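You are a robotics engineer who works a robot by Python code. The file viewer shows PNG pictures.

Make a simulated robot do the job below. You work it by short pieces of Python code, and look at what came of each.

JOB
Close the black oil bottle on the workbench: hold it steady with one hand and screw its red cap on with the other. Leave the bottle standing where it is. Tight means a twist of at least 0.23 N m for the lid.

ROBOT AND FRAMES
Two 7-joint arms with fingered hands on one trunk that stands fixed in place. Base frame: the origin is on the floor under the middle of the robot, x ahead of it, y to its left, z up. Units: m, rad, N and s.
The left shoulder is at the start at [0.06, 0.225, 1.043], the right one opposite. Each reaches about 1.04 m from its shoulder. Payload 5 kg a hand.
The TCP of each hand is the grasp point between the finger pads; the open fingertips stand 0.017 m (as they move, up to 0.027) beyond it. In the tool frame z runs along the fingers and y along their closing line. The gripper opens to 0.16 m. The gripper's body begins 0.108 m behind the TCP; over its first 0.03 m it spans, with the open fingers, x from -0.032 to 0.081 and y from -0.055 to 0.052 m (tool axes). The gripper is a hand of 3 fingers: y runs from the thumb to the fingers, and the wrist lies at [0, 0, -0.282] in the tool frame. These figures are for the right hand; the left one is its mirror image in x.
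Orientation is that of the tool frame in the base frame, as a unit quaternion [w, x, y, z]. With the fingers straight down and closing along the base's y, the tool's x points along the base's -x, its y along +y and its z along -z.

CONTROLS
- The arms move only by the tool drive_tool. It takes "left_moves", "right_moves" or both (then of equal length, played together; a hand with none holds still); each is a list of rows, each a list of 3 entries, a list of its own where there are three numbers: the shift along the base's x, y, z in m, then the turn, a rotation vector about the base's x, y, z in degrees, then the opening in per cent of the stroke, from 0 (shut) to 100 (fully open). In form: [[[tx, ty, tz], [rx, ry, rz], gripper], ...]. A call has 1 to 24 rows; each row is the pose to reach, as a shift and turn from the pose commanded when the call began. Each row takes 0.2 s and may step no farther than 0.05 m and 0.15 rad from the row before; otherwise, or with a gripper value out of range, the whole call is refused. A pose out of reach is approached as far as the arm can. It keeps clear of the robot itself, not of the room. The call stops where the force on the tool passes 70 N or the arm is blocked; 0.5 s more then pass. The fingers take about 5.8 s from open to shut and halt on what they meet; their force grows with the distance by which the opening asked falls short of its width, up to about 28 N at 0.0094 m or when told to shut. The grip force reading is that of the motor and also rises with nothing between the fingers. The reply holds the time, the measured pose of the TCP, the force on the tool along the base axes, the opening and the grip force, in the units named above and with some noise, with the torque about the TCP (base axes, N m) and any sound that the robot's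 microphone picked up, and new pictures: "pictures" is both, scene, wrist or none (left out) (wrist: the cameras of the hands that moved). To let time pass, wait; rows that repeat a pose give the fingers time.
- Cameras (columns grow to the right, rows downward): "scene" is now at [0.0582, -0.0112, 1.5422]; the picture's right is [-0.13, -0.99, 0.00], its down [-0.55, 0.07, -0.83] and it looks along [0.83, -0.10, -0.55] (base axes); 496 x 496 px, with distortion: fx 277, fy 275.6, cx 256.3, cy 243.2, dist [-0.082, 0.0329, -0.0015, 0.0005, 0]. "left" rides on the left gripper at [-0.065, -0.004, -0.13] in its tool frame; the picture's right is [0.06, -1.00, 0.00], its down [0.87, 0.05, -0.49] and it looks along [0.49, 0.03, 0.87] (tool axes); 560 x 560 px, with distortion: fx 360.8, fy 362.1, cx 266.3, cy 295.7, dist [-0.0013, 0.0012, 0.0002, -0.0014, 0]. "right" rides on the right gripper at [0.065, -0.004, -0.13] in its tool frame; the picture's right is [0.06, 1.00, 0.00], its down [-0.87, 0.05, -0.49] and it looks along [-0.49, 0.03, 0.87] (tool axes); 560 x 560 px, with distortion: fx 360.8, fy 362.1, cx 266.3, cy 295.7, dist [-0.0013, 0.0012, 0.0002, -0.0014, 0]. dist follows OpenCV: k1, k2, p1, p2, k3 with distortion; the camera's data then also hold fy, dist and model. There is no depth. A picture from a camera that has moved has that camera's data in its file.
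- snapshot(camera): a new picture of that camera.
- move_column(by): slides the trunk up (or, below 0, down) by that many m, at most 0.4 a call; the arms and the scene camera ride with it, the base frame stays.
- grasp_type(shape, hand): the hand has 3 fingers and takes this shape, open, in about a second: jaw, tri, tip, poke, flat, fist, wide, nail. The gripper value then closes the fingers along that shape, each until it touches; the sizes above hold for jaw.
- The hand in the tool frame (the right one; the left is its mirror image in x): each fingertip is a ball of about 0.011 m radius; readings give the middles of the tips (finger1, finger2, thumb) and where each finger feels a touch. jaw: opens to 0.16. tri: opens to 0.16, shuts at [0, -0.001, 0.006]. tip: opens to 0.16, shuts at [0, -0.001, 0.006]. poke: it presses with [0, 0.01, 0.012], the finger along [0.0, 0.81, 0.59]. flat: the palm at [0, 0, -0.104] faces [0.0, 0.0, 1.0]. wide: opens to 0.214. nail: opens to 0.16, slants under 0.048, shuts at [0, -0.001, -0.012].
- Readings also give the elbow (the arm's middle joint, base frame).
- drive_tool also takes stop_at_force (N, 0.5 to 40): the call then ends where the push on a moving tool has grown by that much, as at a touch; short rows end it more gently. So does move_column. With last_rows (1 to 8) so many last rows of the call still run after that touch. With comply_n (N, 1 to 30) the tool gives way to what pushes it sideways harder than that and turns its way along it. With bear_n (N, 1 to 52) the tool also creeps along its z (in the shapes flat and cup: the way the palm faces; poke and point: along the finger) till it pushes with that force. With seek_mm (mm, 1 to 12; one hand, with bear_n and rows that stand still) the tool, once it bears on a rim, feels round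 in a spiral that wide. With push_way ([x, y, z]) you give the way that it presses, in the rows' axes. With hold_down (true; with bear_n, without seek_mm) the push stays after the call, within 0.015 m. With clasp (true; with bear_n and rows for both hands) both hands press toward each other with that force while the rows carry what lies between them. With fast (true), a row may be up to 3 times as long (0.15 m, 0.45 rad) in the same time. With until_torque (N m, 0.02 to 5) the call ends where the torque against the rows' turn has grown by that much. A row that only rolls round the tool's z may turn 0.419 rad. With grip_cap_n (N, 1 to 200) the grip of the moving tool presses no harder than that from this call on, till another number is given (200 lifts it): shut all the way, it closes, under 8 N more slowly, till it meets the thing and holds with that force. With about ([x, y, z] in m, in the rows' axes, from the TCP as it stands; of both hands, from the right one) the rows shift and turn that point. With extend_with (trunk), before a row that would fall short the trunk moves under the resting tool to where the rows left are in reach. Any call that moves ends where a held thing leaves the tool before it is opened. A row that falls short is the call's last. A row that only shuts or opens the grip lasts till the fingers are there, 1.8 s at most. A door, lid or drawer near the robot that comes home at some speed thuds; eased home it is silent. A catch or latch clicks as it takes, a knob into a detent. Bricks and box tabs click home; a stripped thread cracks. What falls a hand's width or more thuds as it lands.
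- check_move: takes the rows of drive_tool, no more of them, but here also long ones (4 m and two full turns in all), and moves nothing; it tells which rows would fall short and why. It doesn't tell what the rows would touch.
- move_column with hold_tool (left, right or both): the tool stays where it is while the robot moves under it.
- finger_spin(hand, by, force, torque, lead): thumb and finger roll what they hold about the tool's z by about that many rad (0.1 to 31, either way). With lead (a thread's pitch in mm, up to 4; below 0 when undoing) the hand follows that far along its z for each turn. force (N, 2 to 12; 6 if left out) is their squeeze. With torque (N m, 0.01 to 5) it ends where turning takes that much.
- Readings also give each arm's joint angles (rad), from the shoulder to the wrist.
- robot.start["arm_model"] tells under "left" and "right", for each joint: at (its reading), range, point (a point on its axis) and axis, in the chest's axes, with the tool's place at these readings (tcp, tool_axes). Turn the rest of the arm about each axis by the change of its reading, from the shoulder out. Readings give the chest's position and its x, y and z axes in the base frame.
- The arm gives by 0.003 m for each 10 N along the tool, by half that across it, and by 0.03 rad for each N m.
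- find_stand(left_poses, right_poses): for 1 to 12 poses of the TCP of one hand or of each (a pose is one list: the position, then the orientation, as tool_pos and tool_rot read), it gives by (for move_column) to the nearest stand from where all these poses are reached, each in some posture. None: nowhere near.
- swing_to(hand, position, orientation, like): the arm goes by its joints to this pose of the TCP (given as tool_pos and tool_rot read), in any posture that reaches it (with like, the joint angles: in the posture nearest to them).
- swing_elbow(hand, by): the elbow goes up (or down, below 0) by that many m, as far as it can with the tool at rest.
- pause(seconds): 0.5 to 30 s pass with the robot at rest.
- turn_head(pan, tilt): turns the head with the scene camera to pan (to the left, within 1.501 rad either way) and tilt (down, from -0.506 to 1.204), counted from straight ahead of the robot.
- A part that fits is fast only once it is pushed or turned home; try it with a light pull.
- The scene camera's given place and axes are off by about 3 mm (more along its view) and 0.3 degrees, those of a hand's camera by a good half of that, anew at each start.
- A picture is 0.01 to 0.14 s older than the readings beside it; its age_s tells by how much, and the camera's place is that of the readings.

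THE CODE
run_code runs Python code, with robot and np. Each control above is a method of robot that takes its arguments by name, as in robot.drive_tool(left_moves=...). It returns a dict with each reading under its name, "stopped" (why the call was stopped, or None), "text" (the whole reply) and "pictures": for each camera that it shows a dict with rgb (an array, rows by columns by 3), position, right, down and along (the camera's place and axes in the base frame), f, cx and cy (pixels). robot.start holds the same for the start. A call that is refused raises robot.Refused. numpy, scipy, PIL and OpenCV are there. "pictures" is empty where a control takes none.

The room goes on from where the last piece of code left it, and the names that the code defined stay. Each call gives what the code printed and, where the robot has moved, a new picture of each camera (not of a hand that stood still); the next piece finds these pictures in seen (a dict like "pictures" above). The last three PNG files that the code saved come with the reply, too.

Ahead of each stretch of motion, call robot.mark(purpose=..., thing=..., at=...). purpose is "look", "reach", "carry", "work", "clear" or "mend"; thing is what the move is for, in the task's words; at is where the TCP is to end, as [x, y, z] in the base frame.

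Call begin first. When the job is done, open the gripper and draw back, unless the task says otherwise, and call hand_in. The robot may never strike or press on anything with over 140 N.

Request:
begin()

```text
The code runs in /workdir/runs/start0.
clock: 0.0
left_tool_pos: [0.5157, 0.1294, 1.2705]
left_tool_rot: [0.001, 0.0, 1.0, 0.0]
left_wrist_force: [0.3, -0.4, -0.7]
left_wrist_torque: [0.0, 0.01, -0.01]
left_grip_width: 0.16
left_finger_force: 0.0
left_shape: jaw
left_fingertips: [[-0.0148, 0.0912, 0.0058], [0.0148, 0.0907, 0.0062], [0.0001, -0.0919, 0.0047]]
left_joint angles: [-0.585, 0.374, -0.094, 1.063, -1.176, 2.375, 1.112]
left_elbow: [0.2136, 0.2547, 1.4149]
right_tool_pos: [0.412, -0.3364, 1.3356]
right_tool_rot: [0.001, 0.0, 1.0, 0.0]
right_wrist_force: [-0.6, 0.5, 0.0]
right_wrist_torque: [0.02, 0.0, 0.01]
right_grip_width: 0.1597
right_finger_force: 0.0
right_shape: jaw
right_fingertips: [[0.0146, 0.0902, 0.007], [-0.0149, 0.0903, 0.0066], [0.0005, -0.0911, 0.0048]]
right_joint angles: [-0.271, 0.044, -0.016, 1.11, -1.63, 2.812, -2.73]
right_elbow: [0.1144, -0.3469, 1.4254]
trunk travel left (down, up): [-0.431, 0.159]
chest position: [0.0006, -0.0001, 1.0435]
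chest axes: [[1.0, -0.0002, -0.0001], [0.0002, 1.0, 0.0], [0.0001, 0.0, 1.0]]
head pan, tilt: [-0.126, 0.585]
at 0 s; pictures: scene, right, left
```

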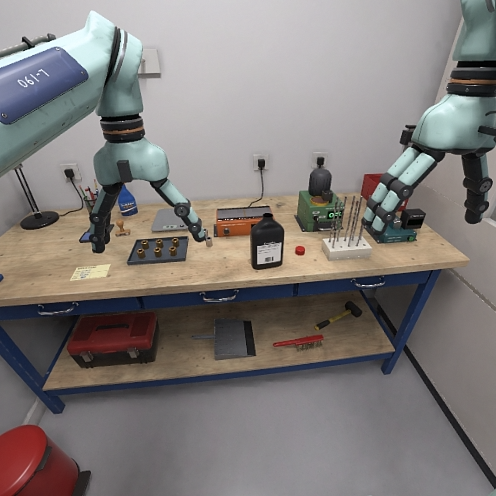

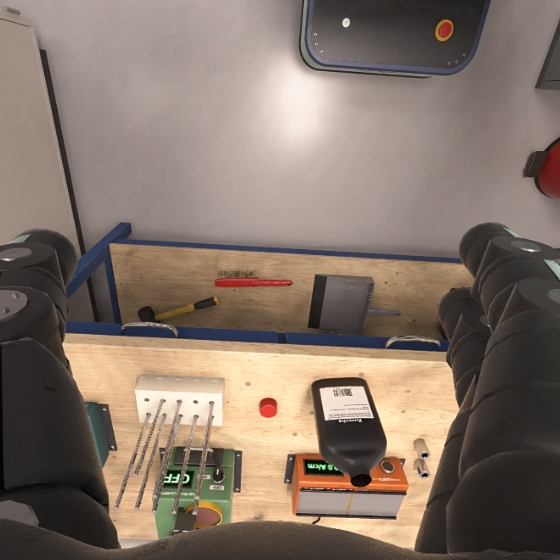

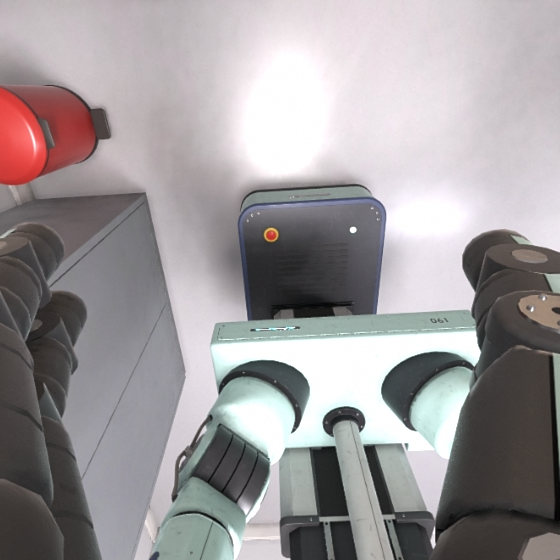

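```python
import cv2, json
from PIL import Image
s=robot.start
print(s.keys())
for k,p in s['pictures'].items():
    print(k,{a:(b if a!='rgb' else b.shape) for a,b in p.items()})
print(json.dumps(s['arm_model'],default=lambda o:np.array(o).tolist()))
def crop(p,x0,y0,x1,y1,sc,name):
    im=p['rgb'][y0:y1,x0:x1]
    im=cv2.resize(im,None,fx=sc,fy=sc,interpolation=cv2.INTER_CUBIC)
    Image.fromarray(im).save(name)
P0=s['pictures']
crop(P0['scene'],200,170,380,310,6,'a.png')
crop(P0['right'],220,340,440,540,5,'b.png')
```

```text
dict_keys(['stopped', 'text', 'clock', 'left_tool_pos', 'left_tool_rot', 'left_wrist_force', 'left_wrist_torque', 'left_grip_width', 'left_finger_force', 'left_shape', 'left_fingertips', 'left_joint angles', 'left_elbow', 'right_tool_pos', 'right_tool_rot', 'right_wrist_force', 'right_wrist_torque', 'right_grip_width', 'right_finger_force', 'right_shape', 'right_fingertips', 'right_joint angles', 'right_elbow', 'trunk travel left (down, up)', 'chest position', 'chest axes', 'head pan, tilt', 'pictures', 'arm_model'])
scene {'position': array([ 0.0582, -0.0112,  1.5422]), 'right': array([-0.1256, -0.9921,  0.    ]), 'down': array([-0.5473,  0.0693, -0.834 ]), 'along': array([ 0.8275, -0.1047, -0.5517]), 'f': 277.0, 'cx': 256.3, 'cy': 243.2, 'fy': 275.6, 'dist': array([-0.082 ,  0.0329, -0.0015,  0.0005,  0.    ]), 'model': 'radial', 'age_s': 0.041, 'rgb': (496, 496, 3)}
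right {'position': array([ 0.3475, -0.341 ,  1.4666]), 'right': array([-6.050e-02,  9.982e-01,  6.000e-04]), 'down': array([0.8686, 0.0523, 0.4927]), 'along': array([ 0.4918,  0.0303, -0.8702]), 'f': 360.8, 'cx': 266.3, 'cy': 295.7, 'fy': 362.1, 'dist': array([-0.0013,  0.0012,  0.0002, -0.0014,  0.    ]), 'model': 'radial', 'age_s': 0.038, 'rgb': (560, 560, 3)}
left {'position': array([0.5816, 0.1237, 1.4002]), 'right': array([-6.29e-02, -9.98e-01,  2.00e-04]), 'down': array([-0.8687,  0.0549,  0.4923]), 'along': array([-0.4913,  0.0307, -0.8705]), 'f': 360.8, 'cx': 266.3, 'cy': 295.7, 'fy': 362.1, 'dist': array([-0.0013,  0.0012,  0.0002, -0.0014,  0.    ]), 'model': 'radial', 'age_s': 0.036, 'rgb': (560, 560, 3)}
{"left": {"at": [-0.58451, 0.37367, -0.09372, 1.06378, -1.17705, 2.37469, 1.11177], "range": [[-2.25147, 2.25147], [-1.46608, 2.05949], [-2.56563, 2.56563], [0.03491, 2.56563], [-2.86234, 2.86234], [-2.86234, 2.86234], [-3.00197, 3.00197]], "point": [[0.0599, 0.1663, -0.1604], [0.0599, 0.2249, 0.0001], [0.0966, 0.2405, 0.1138], [0.2143, 0.2564, 0.3716], [0.3073, 0.2255, 0.4401], [0.516, 0.129, 0.5097], [0.516, 0.129, 0.4397]], "axis": [[-0.0001, 0.3429, 0.9394], [0.5518, 0.7834, -0.286], [-0.3044, -0.1301, -0.9436], [0.4767, 0.8368, -0.2692], [-0.8687, 0.4017, -0.2898], [-0.3836, 0.7764, 0.5001], [0.0, 0.0001, 1.0]], "slides": [false, false, false, false, false, false, false], "tcp": [0.516, 0.129, 0.228], "tool_axes": [[-1.0, 0.0002, 0.0], [0.0002, 1.0, -0.0001], [0.0, -0.0001, -1.0]]}, "right": {"at": [-0.27122, 0.04451, -0.01536, 1.10968, -1.63084, 2.81138, -2.73039], "range": [[-2.25147, 2.25147], [-1.46608, 2.05949], [-2.56563, 2.56563], [0.03491, 2.56563], [-2.86234, 2.86234], [-2.86234, 2.86234], [-3.00197, 3.00197]], "point": [[0.0599, -0.1662, -0.1603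], [0.0599, -0.2248, 0.0001], [0.0651, -0.2647, 0.1137], [0.1147, -0.348, 0.3804], [0.1995, -0.355, 0.4645], [0.4121, -0.3361, 0.5749], [0.4121, -0.3361, 0.5049]], "axis": [[0.0001, 0.3429, -0.9394], [-0.2679, 0.9051, 0.3303], [0.0428, -0.3313, 0.9426], [-0.253, 0.9091, 0.3311], [0.8846, 0.0788, 0.4596], [0.7942, 0.3459, -0.4997], [0.0005, 0.0003, -1.0]], "slides": [false, false, false, false, false, false, false], "tcp": [0.4122, -0.336, 0.2932], "tool_axes": [[-1.0, 0.0006, -0.0005], [0.0006, 1.0, 0.0003], [0.0005, 0.0003, -1.0]]}}
at 0 s; pictures: a.png, b.png
```

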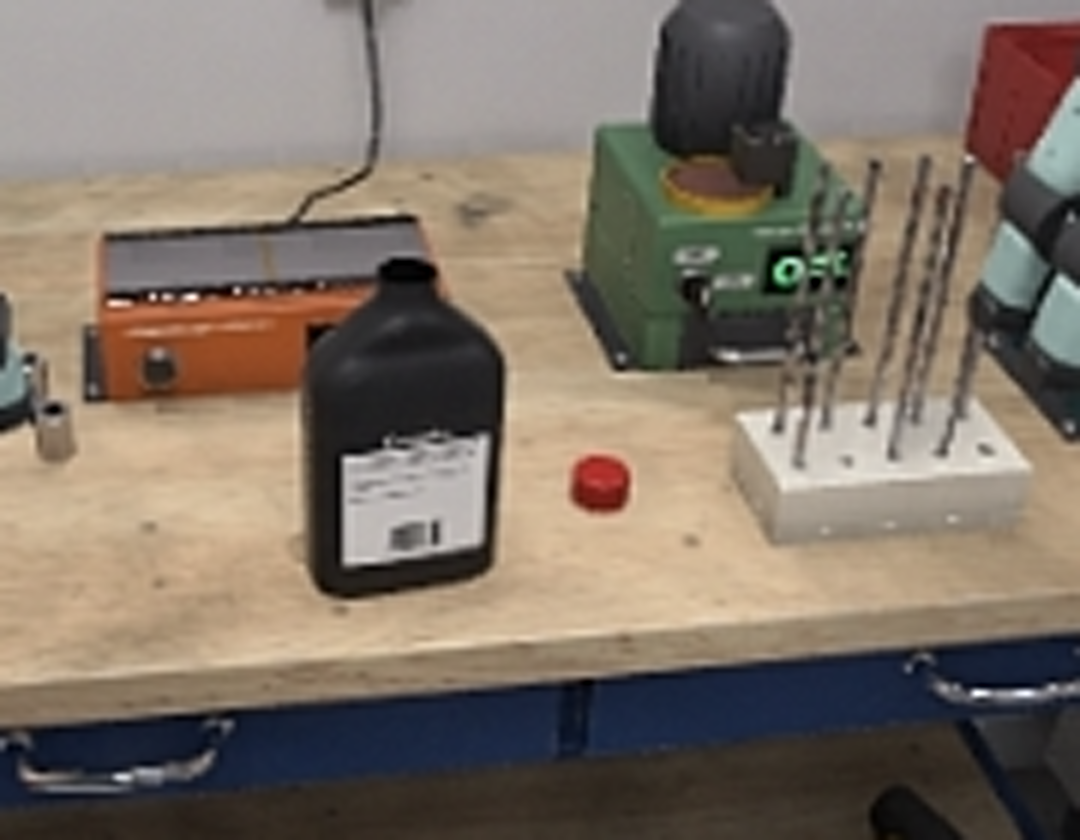

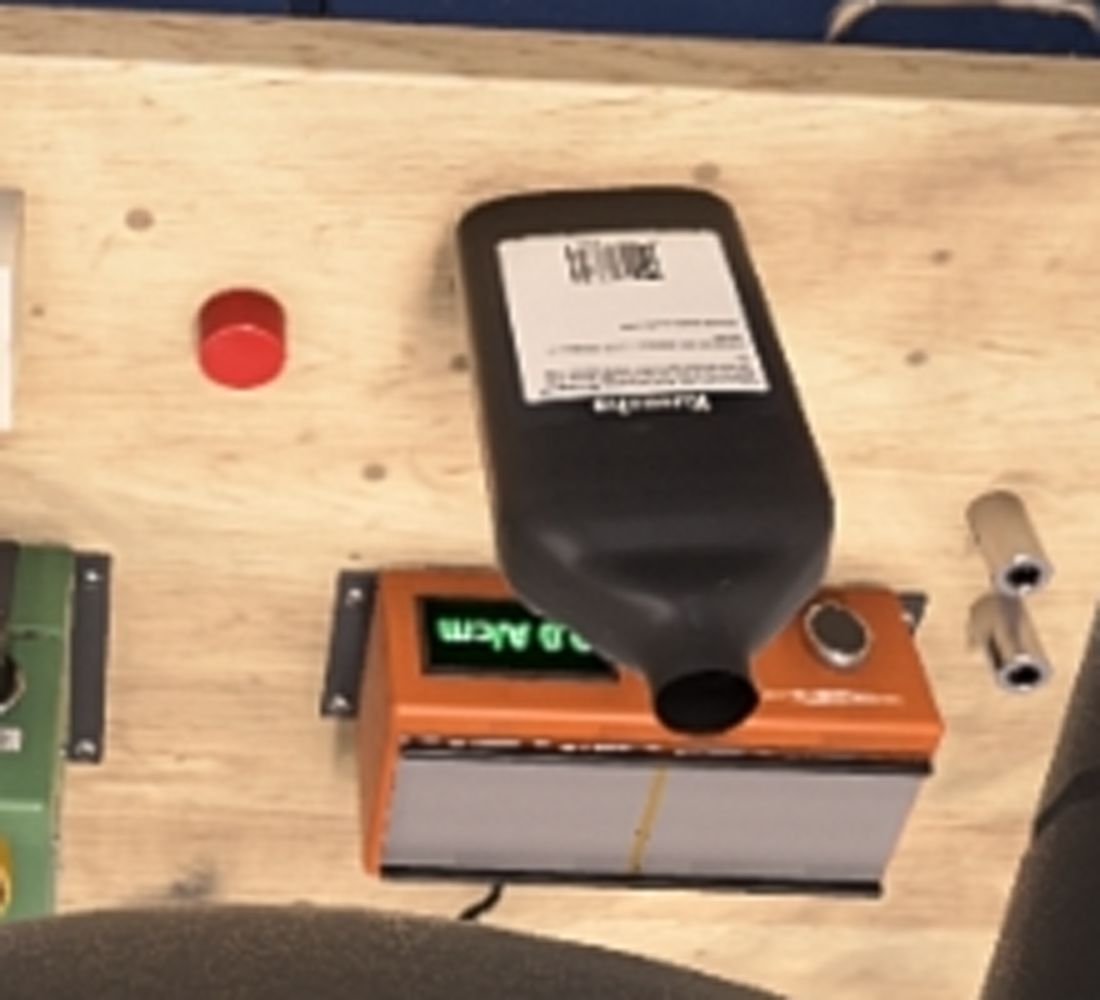

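```python
from scipy.spatial.transform import Rotation as R
def K(p): return np.array([[p['f'],0,p['cx']],[0,p['fy'],p['cy']],[0,0,1.]])
def Rc(p):
    M=np.array([p['right'],p['down'],p['along']],float)
    u,_,v=np.linalg.svd(M); return u@v
def ray(p,uv):
    n=cv2.undistortPoints(np.array([[uv]],float),K(p),np.array(p['dist'],float))[0,0]
    d=Rc(p).T@np.array([n[0],n[1],1]); return np.array(p['position'],float),d/np.linalg.norm(d)
def proj(p,X):
    X=np.atleast_2d(np.array(X,float)); c=(X-p['position'])@Rc(p).T
    return cv2.projectPoints(c,np.zeros(3),np.zeros(3),K(p),np.array(p['dist'],float))[0][:,0]
def tri(*obs):
    A=np.zeros((3,3));b=np.zeros(3);rs=[]
    for p,uv in obs:
        o,d=ray(p,uv);M=np.eye(3)-np.outer(d,d);A+=M;b+=M@o;rs.append((o,M))
    X=np.linalg.solve(A,b); return X.round(4),[round(np.linalg.norm(M@(X-o)),4) for o,M in rs]
def onz(p,uv,z):
    o,d=ray(p,uv); return (o+d*(z-o[2])/d[2]).round(4)
def cs(x,y,x0,y0,sc): return (x0+(x+.5)/sc-.5,y0+(y+.5)/sc-.5)
S=P0['scene'];Rr=P0['right']
a=lambda x,y:cs(x,y,200,170,6); b=lambda x,y:cs(x,y,220,340,5)
for n,pa,pb in [('neck',(408,269),(706,701)),('captop',(601,472),(241,356)),('knot',(691,541),(139,218)),('knot2',(340,609),(707,173)),('knot3',(149,526),(917,357)),('knot4',(158,582),(941,257)),('lab bl',(343,567),(720,233)),('lab br',(482,549),(497,239)),('lab tl',(343,457),(770,388)),('lab tr',(490,434),(527,402)),('socket',(52,409),(1022,574))]:
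    print(n,tri((S,a(*pa)),(Rr,b(*pb))))
crop(Rr,100,330,280,540,5,'a.png')
crop(S,100,180,280,300,6,'b.png')
```

```text
neck (array([ 0.8839, -0.1545,  1.1054]), [np.float64(0.0006), np.float64(0.0006)])
captop (array([ 0.9478, -0.3008,  0.9092]), [np.float64(0.0005), np.float64(0.0005)])
knot (array([ 0.8892, -0.3478,  0.89  ]), [np.float64(0.0006), np.float64(0.0006)])
knot2 (array([ 0.8496, -0.1112,  0.89  ]), [np.float64(0.0001), np.float64(0.0001)])
knot3 (array([0.95  , 0.0032, 0.8908]), [np.float64(0.0002), np.float64(0.0002)])
knot4 (array([ 8.912e-01, -6.000e-04,  8.894e-01]), [np.float64(0.0002), np.float64(0.0002)])
lab bl (array([ 0.8521, -0.113 ,  0.9216]), [np.float64(0.0007), np.float64(0.0007)])
lab br (array([ 0.8646, -0.2017,  0.9175]), [np.float64(0.0007), np.float64(0.0007)])
lab tl (array([ 0.8523, -0.1133,  1.0019]), [np.float64(0.0), np.float64(0.0)])
lab tr (array([ 0.8616, -0.202 ,  1.0047]), [np.float64(0.0001), np.float64(0.0001)])
socket (array([1.0483, 0.0652, 0.9258]), [np.float64(0.0003), np.float64(0.0003)])
at 0 s; pictures: a.png, b.png
```

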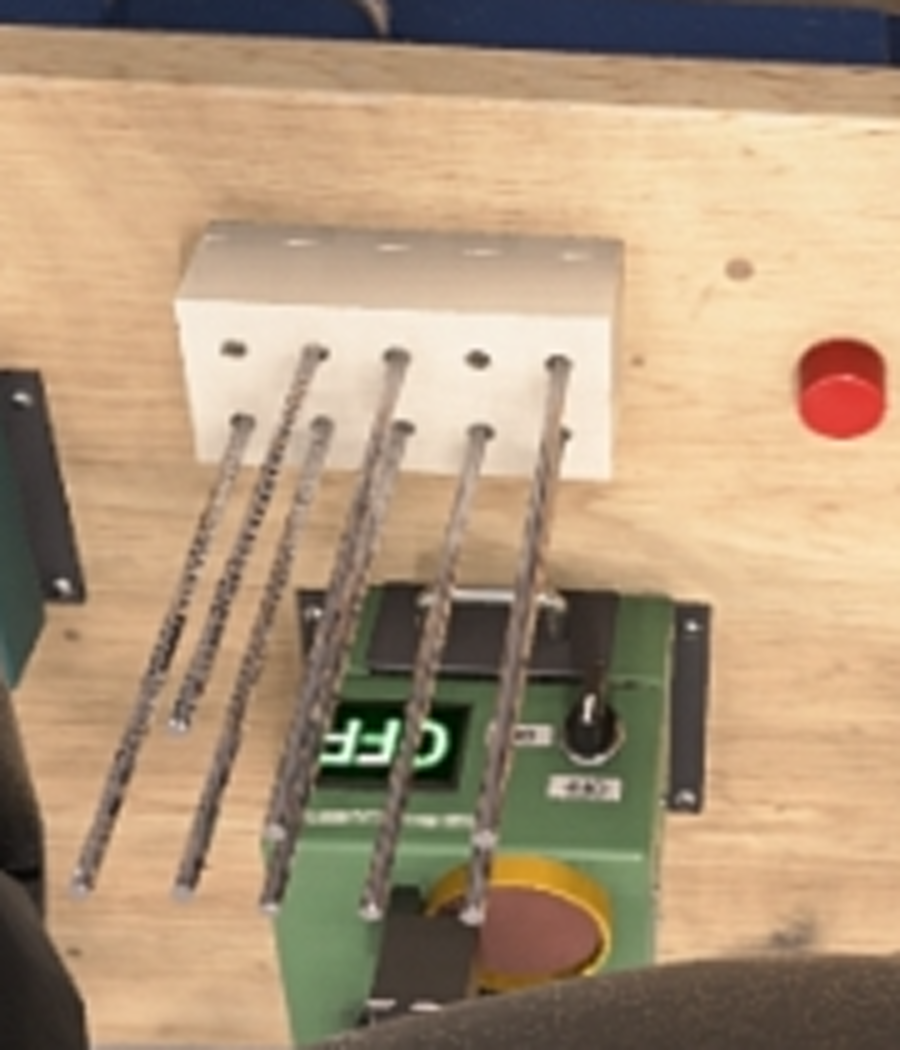

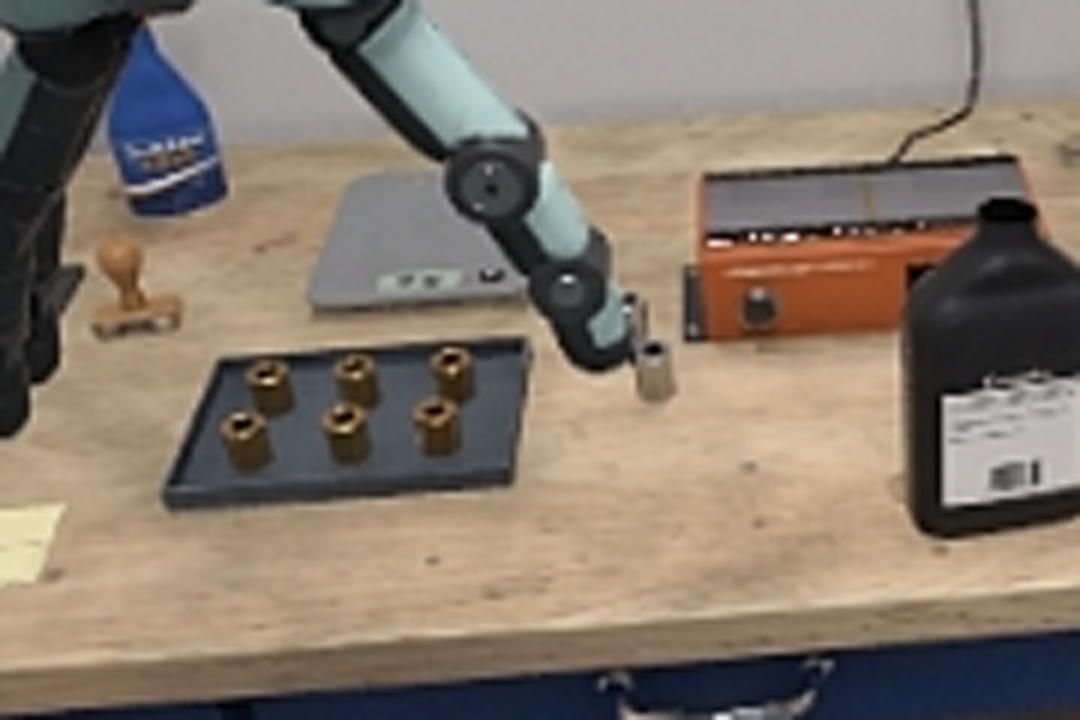

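```python
def quat(M):
    q=R.from_matrix(M).as_quat(); return [float(q[3]),*map(float,q[:3])]
def mat(q): return R.from_quat([q[1],q[2],q[3],q[0]]).as_matrix()
def Rz(d): return R.from_euler('z',d,degrees=True).as_matrix()
def Ry(d): return R.from_euler('y',d,degrees=True).as_matrix()
def Rx(d): return R.from_euler('x',d,degrees=True).as_matrix()
D=np.diag([-1.,1,-1])
def ori(tilt,yaw,flip=False):
    M=Rz(yaw)@Ry(-tilt)@D
    return M@Rz(180) if flip else M
cap=np.array([0.948,-0.301,0.905]); neck=np.array([0.884,-0.1545,1.105])
for fl in (False,True):
  for t in (20,25,28,30,32,35,40):
    print('cap',fl,t,robot.find_stand(right_poses=[[*cap,*quat(ori(t,-5,fl))]]))
for t in (0,10,15,20,25):
    print('neck',t,robot.find_stand(right_poses=[[*neck,*quat(ori(t,5))]]))
b2=lambda x,y:cs(x,y,100,330,5)
print('edge',onz(Rr,b2(100,85),0.89),onz(Rr,b(1000,100),0.89))
print('block',[onz(Rr,b2(*u),0.89) for u in [(622,240),(208,222)]],tri((S,a(778,490)),(Rr,b2(612,318))),tri((S,a(737,413)),(Rr,b2(610,478))))
print('drill',tri((S,a(826,168)),(Rr,b2(472,912))),tri((S,a(819,195)),(Rr,b2(484,838))),tri((S,a(875,163)),(Rr,b2(371,910))))
crop(S,340,90,496,260,6,'a.png')
crop(S,70,120,230,270,6,'b.png')
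```

```text
cap False 20 {'stopped': None, 'text': 'by: None', 'by': None, 'pictures': {}}
cap False 25 {'stopped': None, 'text': 'by: None', 'by': None, 'pictures': {}}
cap False 28 {'stopped': None, 'text': 'by: None', 'by': None, 'pictures': {}}
cap False 30 {'stopped': None, 'text': 'by: None', 'by': None, 'pictures': {}}
cap False 32 {'stopped': None, 'text': 'by: None', 'by': None, 'pictures': {}}
cap False 35 {'stopped': None, 'text': 'by: None', 'by': None, 'pictures': {}}
cap False 40 {'stopped': None, 'text': 'by: 0.0', 'by': 0.0, 'pictures': {}}
cap True 20 {'stopped': None, 'text': 'by: None', 'by': None, 'pictures': {}}
cap True 25 {'stopped': None, 'text': 'by: None', 'by': None, 'pictures': {}}
cap True 28 {'stopped': None, 'text': 'by: None', 'by': None, 'pictures': {}}
cap True 30 {'stopped': None, 'text': 'by: None', 'by': None, 'pictures': {}}
cap True 32 {'stopped': None, 'text': 'by: None', 'by': None, 'pictures': {}}
cap True 35 {'stopped': None, 'text': 'by: None', 'by': None, 'pictures': {}}
cap True 40 {'stopped': None, 'text': 'by: 0.0', 'by': 0.0, 'pictures': {}}
neck 0 {'stopped': None, 'text': 'by: None', 'by': None, 'pictures': {}}
neck 10 {'stopped': None, 'text': 'by: None', 'by': None, 'pictures': {}}
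neck 15 {'stopped': None, 'text': 'by: None', 'by': None, 'pictures': {}}
neck 20 {'stopped': None, 'text': 'by: None', 'by': None, 'pictures': {}}
neck 25 {'stopped': None, 'text': 'by: None', 'by': None, 'pictures': {}}
edge [ 0.8068 -0.6055  0.89  ] [0.8038 0.0011 0.89  ]
block [array([ 0.8758, -0.3978,  0.89  ]), array([ 0.8761, -0.5704,  0.89  ])] (array([ 0.8781, -0.397 ,  0.9338]), [np.float64(0.001), np.float64(0.001)]) (array([ 0.9643, -0.3975,  0.9384]), [np.float64(0.0004), np.float64(0.0004)])
drill (array([ 0.9462, -0.4221,  1.1279]), [np.float64(0.0012), np.float64(0.0012)]) (array([ 0.9445, -0.4211,  1.1076]), [np.float64(0.0017), np.float64(0.0017)]) (array([ 0.9479, -0.4546,  1.1281]), [np.float64(0.0005), np.float64(0.0005)])
at 0 s; pictures: scene, a.png, b.png
```

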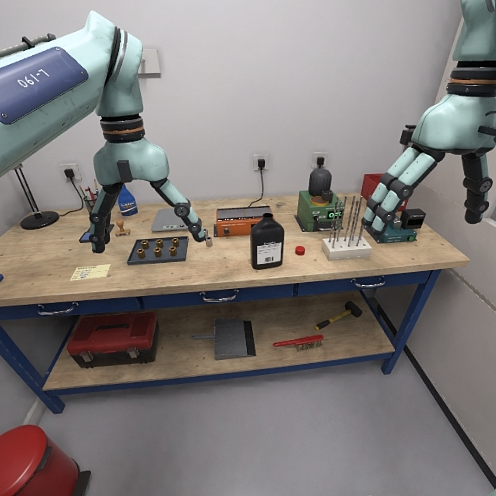

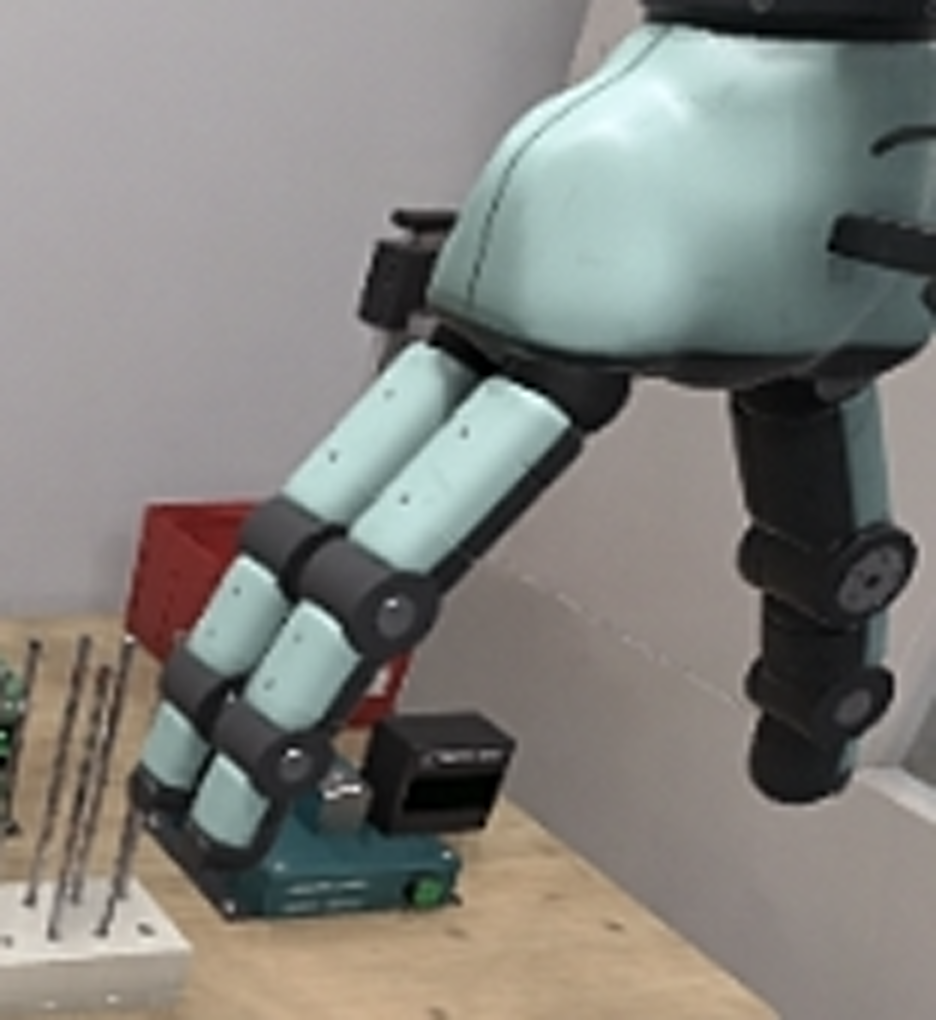

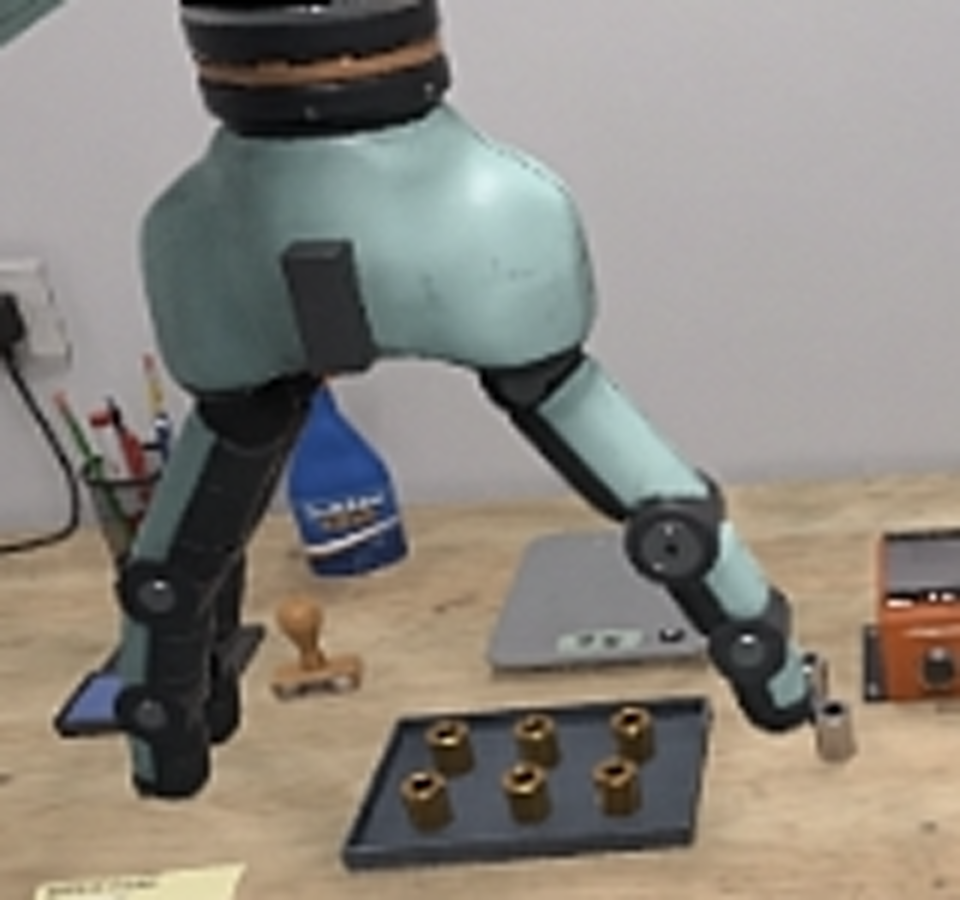

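```python
AM=s['arm_model']
def fk(h,q,chest=np.array([0.0006,0,1.0435])):
    m=AM[h];T=np.eye(4);pts=[]
    for i in range(7):
        ax=np.array(m['axis'][i]);ax/=np.linalg.norm(ax);p=np.array(m['point'][i])
        pts.append(T[:3,:3]@p+T[:3,3]+chest)
        M=R.from_rotvec(ax*(q[i]-m['at'][i])).as_matrix();A=np.eye(4);A[:3,:3]=M;A[:3,3]=p-M@p;T=T@A
    return T[:3,:3]@np.array(m['tcp'])+T[:3,3]+chest,T[:3,:3]@np.array(m['tool_axes']).T,np.array(pts)
for e in (0.035,0.1,0.2,0.3,0.4,0.5,0.6,0.7):
    q=list(AM['right']['at']);q[3]=e;_,_,pts=fk('right',q);print(e,np.linalg.norm(pts[5]-pts[1]).round(4))
last=s
def rowto(h,p,M,g,st=None):
    st=st or last
    return [list(map(float,np.array(p)-st[h+'_tool_pos'])),list(map(float,R.from_matrix(M@mat(st[h+'_tool_rot']).T).as_rotvec(degrees=True))),g]
for t in (28,30,32,34,36,38,40):
    print(t,robot.check_move(right_moves=[rowto('right',cap,ori(t,-5),50)])['text'])
for t in (20,25,30,35,40):
    print(t,robot.check_move(right_moves=[rowto('right',neck,ori(t,5),50)])['text'])
for t in (35,40,45,50,60,75,90):
    print(t,[(y,robot.find_stand(right_poses=[[*neck,*quat(ori(t,y))]])['by']) for y in (-55,-45,-35,-25,5,35,45,55,65)])
```

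```text
0.035 0.7563
0.1 0.758
0.2 0.759
0.3 0.7582
0.4 0.7555
0.5 0.7509
0.6 0.7445
0.7 0.7361
28 right hand would fall short: row 1 (row 1: the arm is stretched; short by 0.013 m and 0.0 rad; the last pose is in reach with the trunk moved by 0.1 m; with extend_with the robot looks for a place from which the rows are in reach)
right fingertips at the last pose, as now bent (base frame): [[0.946, -0.21, 0.892], [0.973, -0.212, 0.906], [0.943, -0.393, 0.901]]
30 every row is in reach
right fingertips at the last pose, as now bent (base frame): [[0.947, -0.21, 0.892], [0.973, -0.212, 0.907], [0.943, -0.393, 0.901]]
32 every row is in reach
right fingertips at the last pose, as now bent (base frame): [[0.947, -0.21, 0.892], [0.973, -0.212, 0.908], [0.943, -0.393, 0.901]]
34 every row is in reach
right fingertips at the last pose, as now bent (base frame): [[0.948, -0.21, 0.891], [0.972, -0.212, 0.908], [0.943, -0.393, 0.901]]
36 every row is in reach
right fingertips at the last pose, as now bent (base frame): [[0.948, -0.21, 0.891], [0.972, -0.212, 0.909], [0.943, -0.393, 0.901]]
38 every row is in reach
right fingertips at the last pose, as now bent (base frame): [[0.949, -0.21, 0.891], [0.972, -0.212, 0.909], [0.943, -0.393, 0.902]]
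40 every row is in reach
right fingertips at the last pose, as now bent (base frame): [[0.949, -0.21, 0.891], [0.972, -0.212, 0.91], [0.943, -0.393, 0.902]]
20 right hand would fall short: row 1 (row 1: the arm is stretched; short by 0.099 m and 0.052 rad; the last pose is in reach with the trunk moved by 0.15 m; with extend_with the robot looks for a place from which the rows are in reach)
right fingertips at the last pose, as now bent (base frame): [[0.865, -0.066, 1.094], [0.893, -0.063, 1.104], [0.894, -0.246, 1.101]]
25 right hand would fall short: row 1 (row 1: the arm is stretched; short by 0.041 m and 0.035 rad; the last pose is in reach with the trunk moved by 0.05 m; with extend_with the robot looks for a place from which the rows are in reach)
right fingertips at the last pose, as now bent (base frame): [[0.866, -0.065, 1.093], [0.893, -0.063, 1.106], [0.894, -0.246, 1.101]]
30 every row is in reach
right fingertips at the last pose, as now bent (base frame): [[0.867, -0.065, 1.092], [0.893, -0.063, 1.107], [0.895, -0.246, 1.101]]
35 every row is in reach
right fingertips at the last pose, as now bent (base frame): [[0.868, -0.065, 1.091], [0.893, -0.063, 1.108], [0.895, -0.246, 1.101]]
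40 every row is in reach
right fingertips at the last pose, as now bent (base frame): [[0.869, -0.065, 1.091], [0.892, -0.063, 1.11], [0.895, -0.246, 1.102]]
35 [(-55, None), (-45, None), (-35, None), (-25, 0.1), (5, 0.1), (35, 0.1), (45, None), (55, None), (65, None)]
40 [(-55, None), (-45, None), (-35, 0.1), (-25, 0.1), (5, 0.1), (35, 0.1), (45, 0.1), (55, None), (65, None)]
45 [(-55, None), (-45, None), (-35, 0.1), (-25, 0.1), (5, 0.1), (35, 0.1), (45, 0.1), (55, None), (65, None)]
50 [(-55, None), (-45, None), (-35, 0.1), (-25, 0.1), (5, 0.1), (35, 0.1), (45, 0.1), (55, None), (65, None)]
60 [(-55, None), (-45, 0.1), (-35, 0.1), (-25, 0.1), (5, 0.1), (35, 0.1), (45, 0.1), (55, 0.1), (65, None)]
75 [(-55, None), (-45, 0.1), (-35, 0.1), (-25, 0.1), (5, 0.0), (35, 0.1), (45, 0.1), (55, 0.1), (65, None)]
90 [(-55, None), (-45, 0.0), (-35, 0.0), (-25, 0.0), (5, 0.0), (35, 0.0), (45, 0.0), (55, 0.0), (65, None)]
at 0 s; pictures: scene
```

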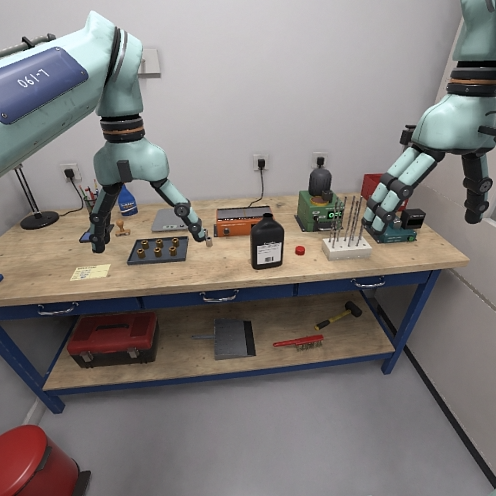

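```python
robot.mark(purpose="reach",thing="red cap",at=[0.945,-0.301,0.908])
last=robot.move_column(by=0.15,hold_tool='both')
print(last['stopped'])
last=robot.grasp_type(shape='tip',hand='right')
print(last['text'])
```

```text
None
clock: 3.7
left_tool_pos: [0.516, 0.1301, 1.2708]
left_tool_rot: [0.001, 0.0, 1.0, 0.0]
left_wrist_force: [0.0, 0.2, -0.6]
left_wrist_torque: [-0.02, -0.02, 0.05]
left_grip_width: 0.16
left_finger_force: 0.0
left_shape: jaw
left_fingertips: [[-0.0148, 0.0912, 0.0058], [0.0148, 0.0907, 0.0062], [0.0001, -0.0919, 0.0047]]
left_joint angles: [-0.478, 0.297, -0.052, 1.576, -0.827, 1.712, 1.545]
left_elbow: [0.1978, 0.2878, 1.5669]
right_tool_pos: [0.413, -0.3353, 1.3351]
right_tool_rot: [0.001, 0.0, 1.0, 0.0]
right_wrist_force: [0.3, 0.0, 0.2]
right_wrist_torque: [0.0, -0.03, 0.02]
right_grip_width: 0.1598
right_finger_force: 0.0
right_shape: tip
right_fingertips: [[0.015, 0.0903, 0.0061], [-0.0148, 0.0899, 0.0069], [0.0005, -0.0911, 0.0048]]
right_joint angles: [-0.197, -0.094, -0.073, 1.681, -0.99, 1.95, -2.084]
right_elbow: [0.0634, -0.3659, 1.5712]
trunk travel left (down, up): [-0.581, 0.009]
chest position: [-0.0002, -0.0003, 1.1929]
chest axes: [[1.0, 0.0, -0.0001], [0.0, 1.0, 0.0], [0.0001, 0.0, 1.0]]
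head pan, tilt: [-0.126, 0.585]
at 4 s; pictures: scene
```

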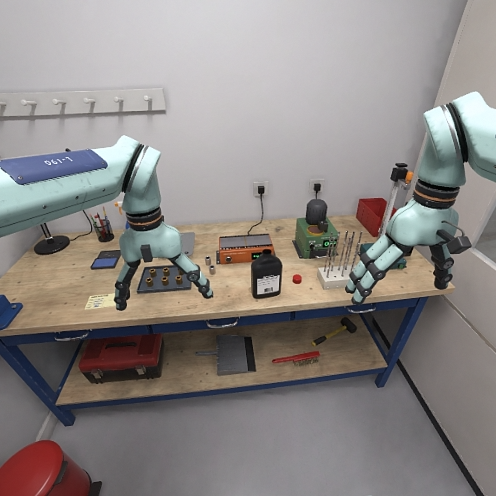

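```python
from scipy.spatial.transform import Slerp
from scipy.interpolate import CubicSpline, PchipInterpolator
S1=seen['scene']
CMD={h:(np.array(last[h+'_tool_pos'],float),mat(last[h+'_tool_rot'])) for h in('left','right')}
G={'left':100.,'right':100.}
def ease(n):
    t=np.arange(1,n+1)/n; return 0.45*t+0.55*(3*t**2-2*t**3)
def path(h,wps,n,g=None):
    p0,M0=CMD[h]; ps=np.array([p0]+[w[0] for w in wps],float); Ms=[M0]+[w[1] for w in wps]
    d=[max(np.linalg.norm(ps[i+1]-ps[i])/0.05,R.from_matrix(Ms[i+1]@Ms[i].T).magnitude()/0.15,1e-6) for i in range(len(wps))]
    u=np.r_[0,np.cumsum(d)];u/=u[-1]
    sp=PchipInterpolator(u,ps);sl=Slerp(u,R.from_matrix(Ms));g=G[h] if g is None else g
    rows=[]
    for i,t in enumerate(np.clip(ease(n),0,1)):
        rows.append([(sp(t)-p0).tolist(),R.from_matrix(sl(t).as_matrix()@M0.T).as_rotvec(degrees=True).tolist(),float(G[h]+(g-G[h])*(i+1)/n)])
    return rows
def show(r,hs=('left','right')):
    print('stopped',r['stopped'],'clock',r.get('clock'),'chest',r.get('chest position'))
    for l in r['text'].split('\n'):
        if any(l.startswith(h) for h in hs) or not l.startswith(('left','right','clock','chest','head','trunk')): print(' ',l)
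def go(left=None,right=None,quiet=False,**kw):
    global last
    a={}
    if left: a['left_moves']=left
    if right: a['right_moves']=right
    r=robot.drive_tool(**a,**kw); last=r
    for h,rows in(('left',left),('right',right)):
        if rows:
            if r['stopped'] or 'bear_n' in kw or 'comply_n' in kw: CMD[h]=(np.array(r[h+'_tool_pos'],float),mat(r[h+'_tool_rot']))
            else: CMD[h]=(CMD[h][0]+rows[-1][0],R.from_rotvec(rows[-1][1],degrees=True).as_matrix()@CMD[h][1])
            G[h]=rows[-1][2]
    if not quiet: show(r,[h for h,x in(('left',left),('right',right)) if x])
    return r
rr=path('right',[([0.885,-0.303,0.995],ori(30,0))],20,42)
ll=path('left',[([0.70,-0.085,1.05],ori(88,0))],20,100)
c=robot.check_move(left_moves=ll,right_moves=rr);print(c['text'])
if 'every row is in reach' in c['text']:
    r=go(ll,rr)
```

```text
every row is in reach
left fingertips at the last pose, as now bent (base frame): [[0.707, 0.005, 1.065], [0.706, 0.005, 1.035], [0.705, -0.178, 1.05]]
right fingertips at the last pose, as now bent (base frame): [[0.874, -0.214, 0.983], [0.9, -0.214, 0.998], [0.887, -0.396, 0.992]]
stopped None clock 12.4 chest [-0.0004, -0.0004, 1.1934]
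  left_tool_pos: [0.7005, -0.085, 1.0495]
  left_tool_rot: [0.694, 0.0, 0.72, 0.0]
  left_wrist_force: [-0.4, 0.3, 0.4]
  left_wrist_torque: [-0.02, 0.01, 0.0]
  left_grip_width: 0.16
  left_finger_force: 0.0
  left_shape: jaw
  left_fingertips: [[-0.0148, 0.0912, 0.0058], [0.0148, 0.0907, 0.0062], [0.0001, -0.0919, 0.0047]]
  left_joint angles: [-1.339, 1.522, -0.871, 1.941, 1.162, -1.016, 2.169]
  left_elbow: [0.1797, -0.1368, 1.3186]
  right_tool_pos: [0.8841, -0.3054, 0.9958]
  right_tool_rot: [0.256, -0.002, 0.967, -0.001]
  right_wrist_force: [0.3, 0.4, 0.3]
  right_wrist_torque: [0.0, -0.01, 0.02]
  right_grip_width: 0.0655
  right_finger_force: 0.2
  right_shape: tip
  right_fingertips: [[0.0149, 0.043, 0.0063], [-0.0151, 0.0425, 0.0061], [-0.0003, -0.0437, 0.004]]
  right_joint angles: [0.054, 0.972, -0.065, 1.061, -0.565, 0.679, -1.648]
  right_elbow: [0.4137, -0.3105, 1.3689]
  left joints allow a turn about the tool's z of: [0.0, -1.047]
  right joints allow a turn about the tool's z of: [0.698, -1.571]
at 12 s; pictures: scene, right, left
```

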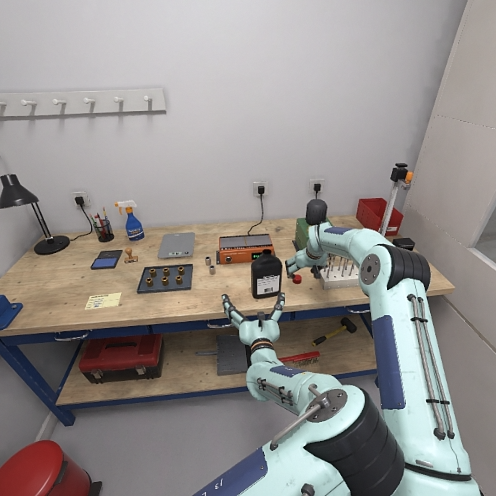

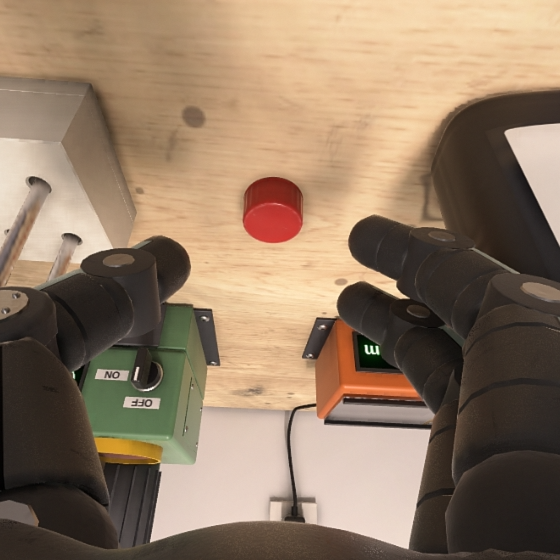

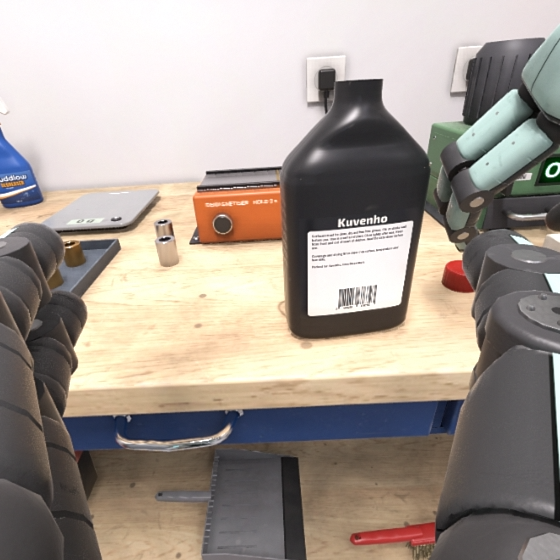

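```python
P2=dict(seen);R2=P2['right'];L2=P2['left']
from scipy.optimize import least_squares
from scipy.spatial import ConvexHull
def redcontour(p,box,up=4):
    x0,y0,x1,y1=box
    im=cv2.resize(p['rgb'][y0:y1,x0:x1],None,fx=up,fy=up,interpolation=cv2.INTER_CUBIC).astype(float)
    m=((im[...,1]<0.60*im[...,0])&(im[...,0]>70)).astype(np.uint8)
    c=max(cv2.findContours(m,cv2.RETR_EXTERNAL,cv2.CHAIN_APPROX_NONE)[0],key=cv2.contourArea)[:,0]
    return (c+.5)/up-.5+[x0,y0]
th=np.linspace(0,2*np.pi,72,endpoint=False)
def circ(c,r,M=np.eye(3)): return np.array(c)+r*np.c_[np.cos(th),np.sin(th),0*th]@M.T
def sd(uv,pts):
    e=ConvexHull(uv).equations; return (pts@e[:,:2].T+e[:,2]).max(1)
c2=redcontour(R2,(230,165,320,255));c0=redcontour(Rr,(250,390,290,425));cS=redcontour(S,(290,240,312,260))
def res(v):
    x,y,z0,h,r=v;X=np.r_[circ([x,y,z0],r),circ([x,y,z0+h],r)]
    return np.r_[sd(proj(R2,X),c2),0.5*sd(proj(Rr,X),c0),0.3*sd(proj(S,X),cS),(z0-0.89)*2000]
f=least_squares(res,[0.948,-0.301,0.89,0.02,0.019],x_scale=0.001);print(f.x.round(4),np.std(f.fun))
print('knot',tri((R2,(194,116.5)),(Rr,b(139,218)),(S,a(691,541))))
print('neck',tri((L2,(359.5,80.5)),(Rr,b(706,701)),(S,a(408,269))))
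def overlay(p,box,sc,Xs,name,gam=1):
    x0,y0,x1,y1=box
    im=(255*(p['rgb'][y0:y1,x0:x1]/255.)**gam).astype(np.uint8)
    im=cv2.resize(im,None,fx=sc,fy=sc,interpolation=cv2.INTER_CUBIC)
    for X in Xs:
        for u in proj(p,X):
            if abs(u).max()<3000: cv2.circle(im,(int(round((u[0]-x0+.5)*sc-.5)),int(round((u[1]-y0+.5)*sc-.5))),1,(0,255,0),-1)
    Image.fromarray(im).save(name)
x,y,z0,h,r_=f.x
overlay(R2,(225,160,325,260),9,[circ([x,y,z0],r_),circ([x,y,z0+h],r_)],'a.png')
overlay(L2,(260,60,460,350),4,[],'b.png',0.7)
```

```text
[ 0.9433 -0.3002  0.8903  0.0223  0.0197] 0.3058387047078861
knot (array([ 0.8856, -0.3474,  0.8927]), [np.float64(0.0011), np.float64(0.0008), np.float64(0.0013)])
neck (array([ 0.8773, -0.1558,  1.1096]), [np.float64(0.0018), np.float64(0.0011), np.float64(0.0027)])
at 12 s; pictures: a.png, b.png
```

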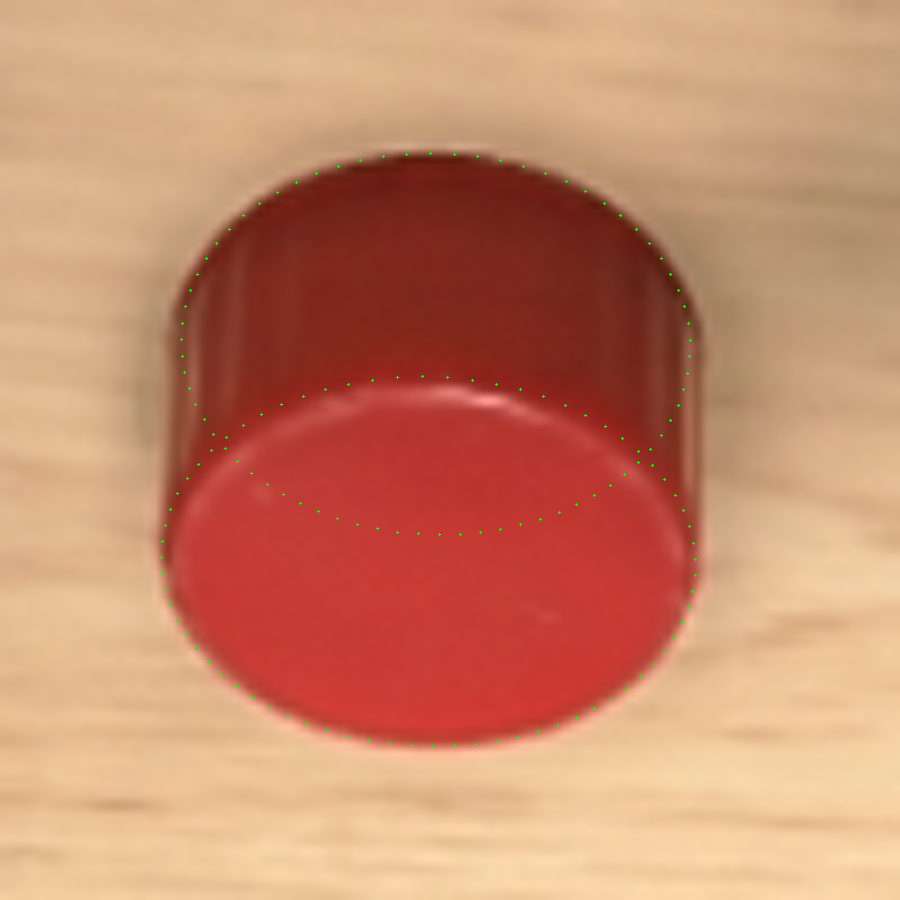

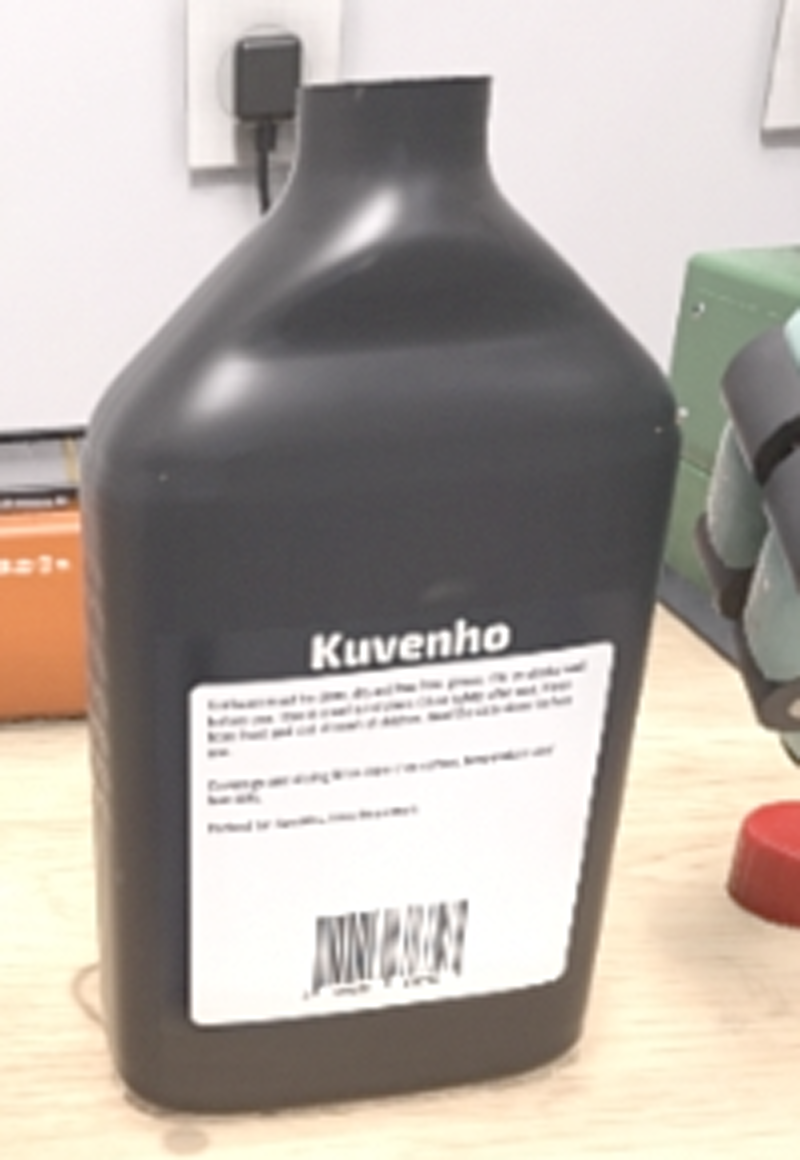

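```python
crop(R2,0,40,560,440,2.5,'a.png')
crop(L2,130,150,480,420,4,'b.png')
crop(Rr,120,330,440,530,4.5,'c.png')
```

```text
at 12 s; pictures: a.png, b.png, c.png
```

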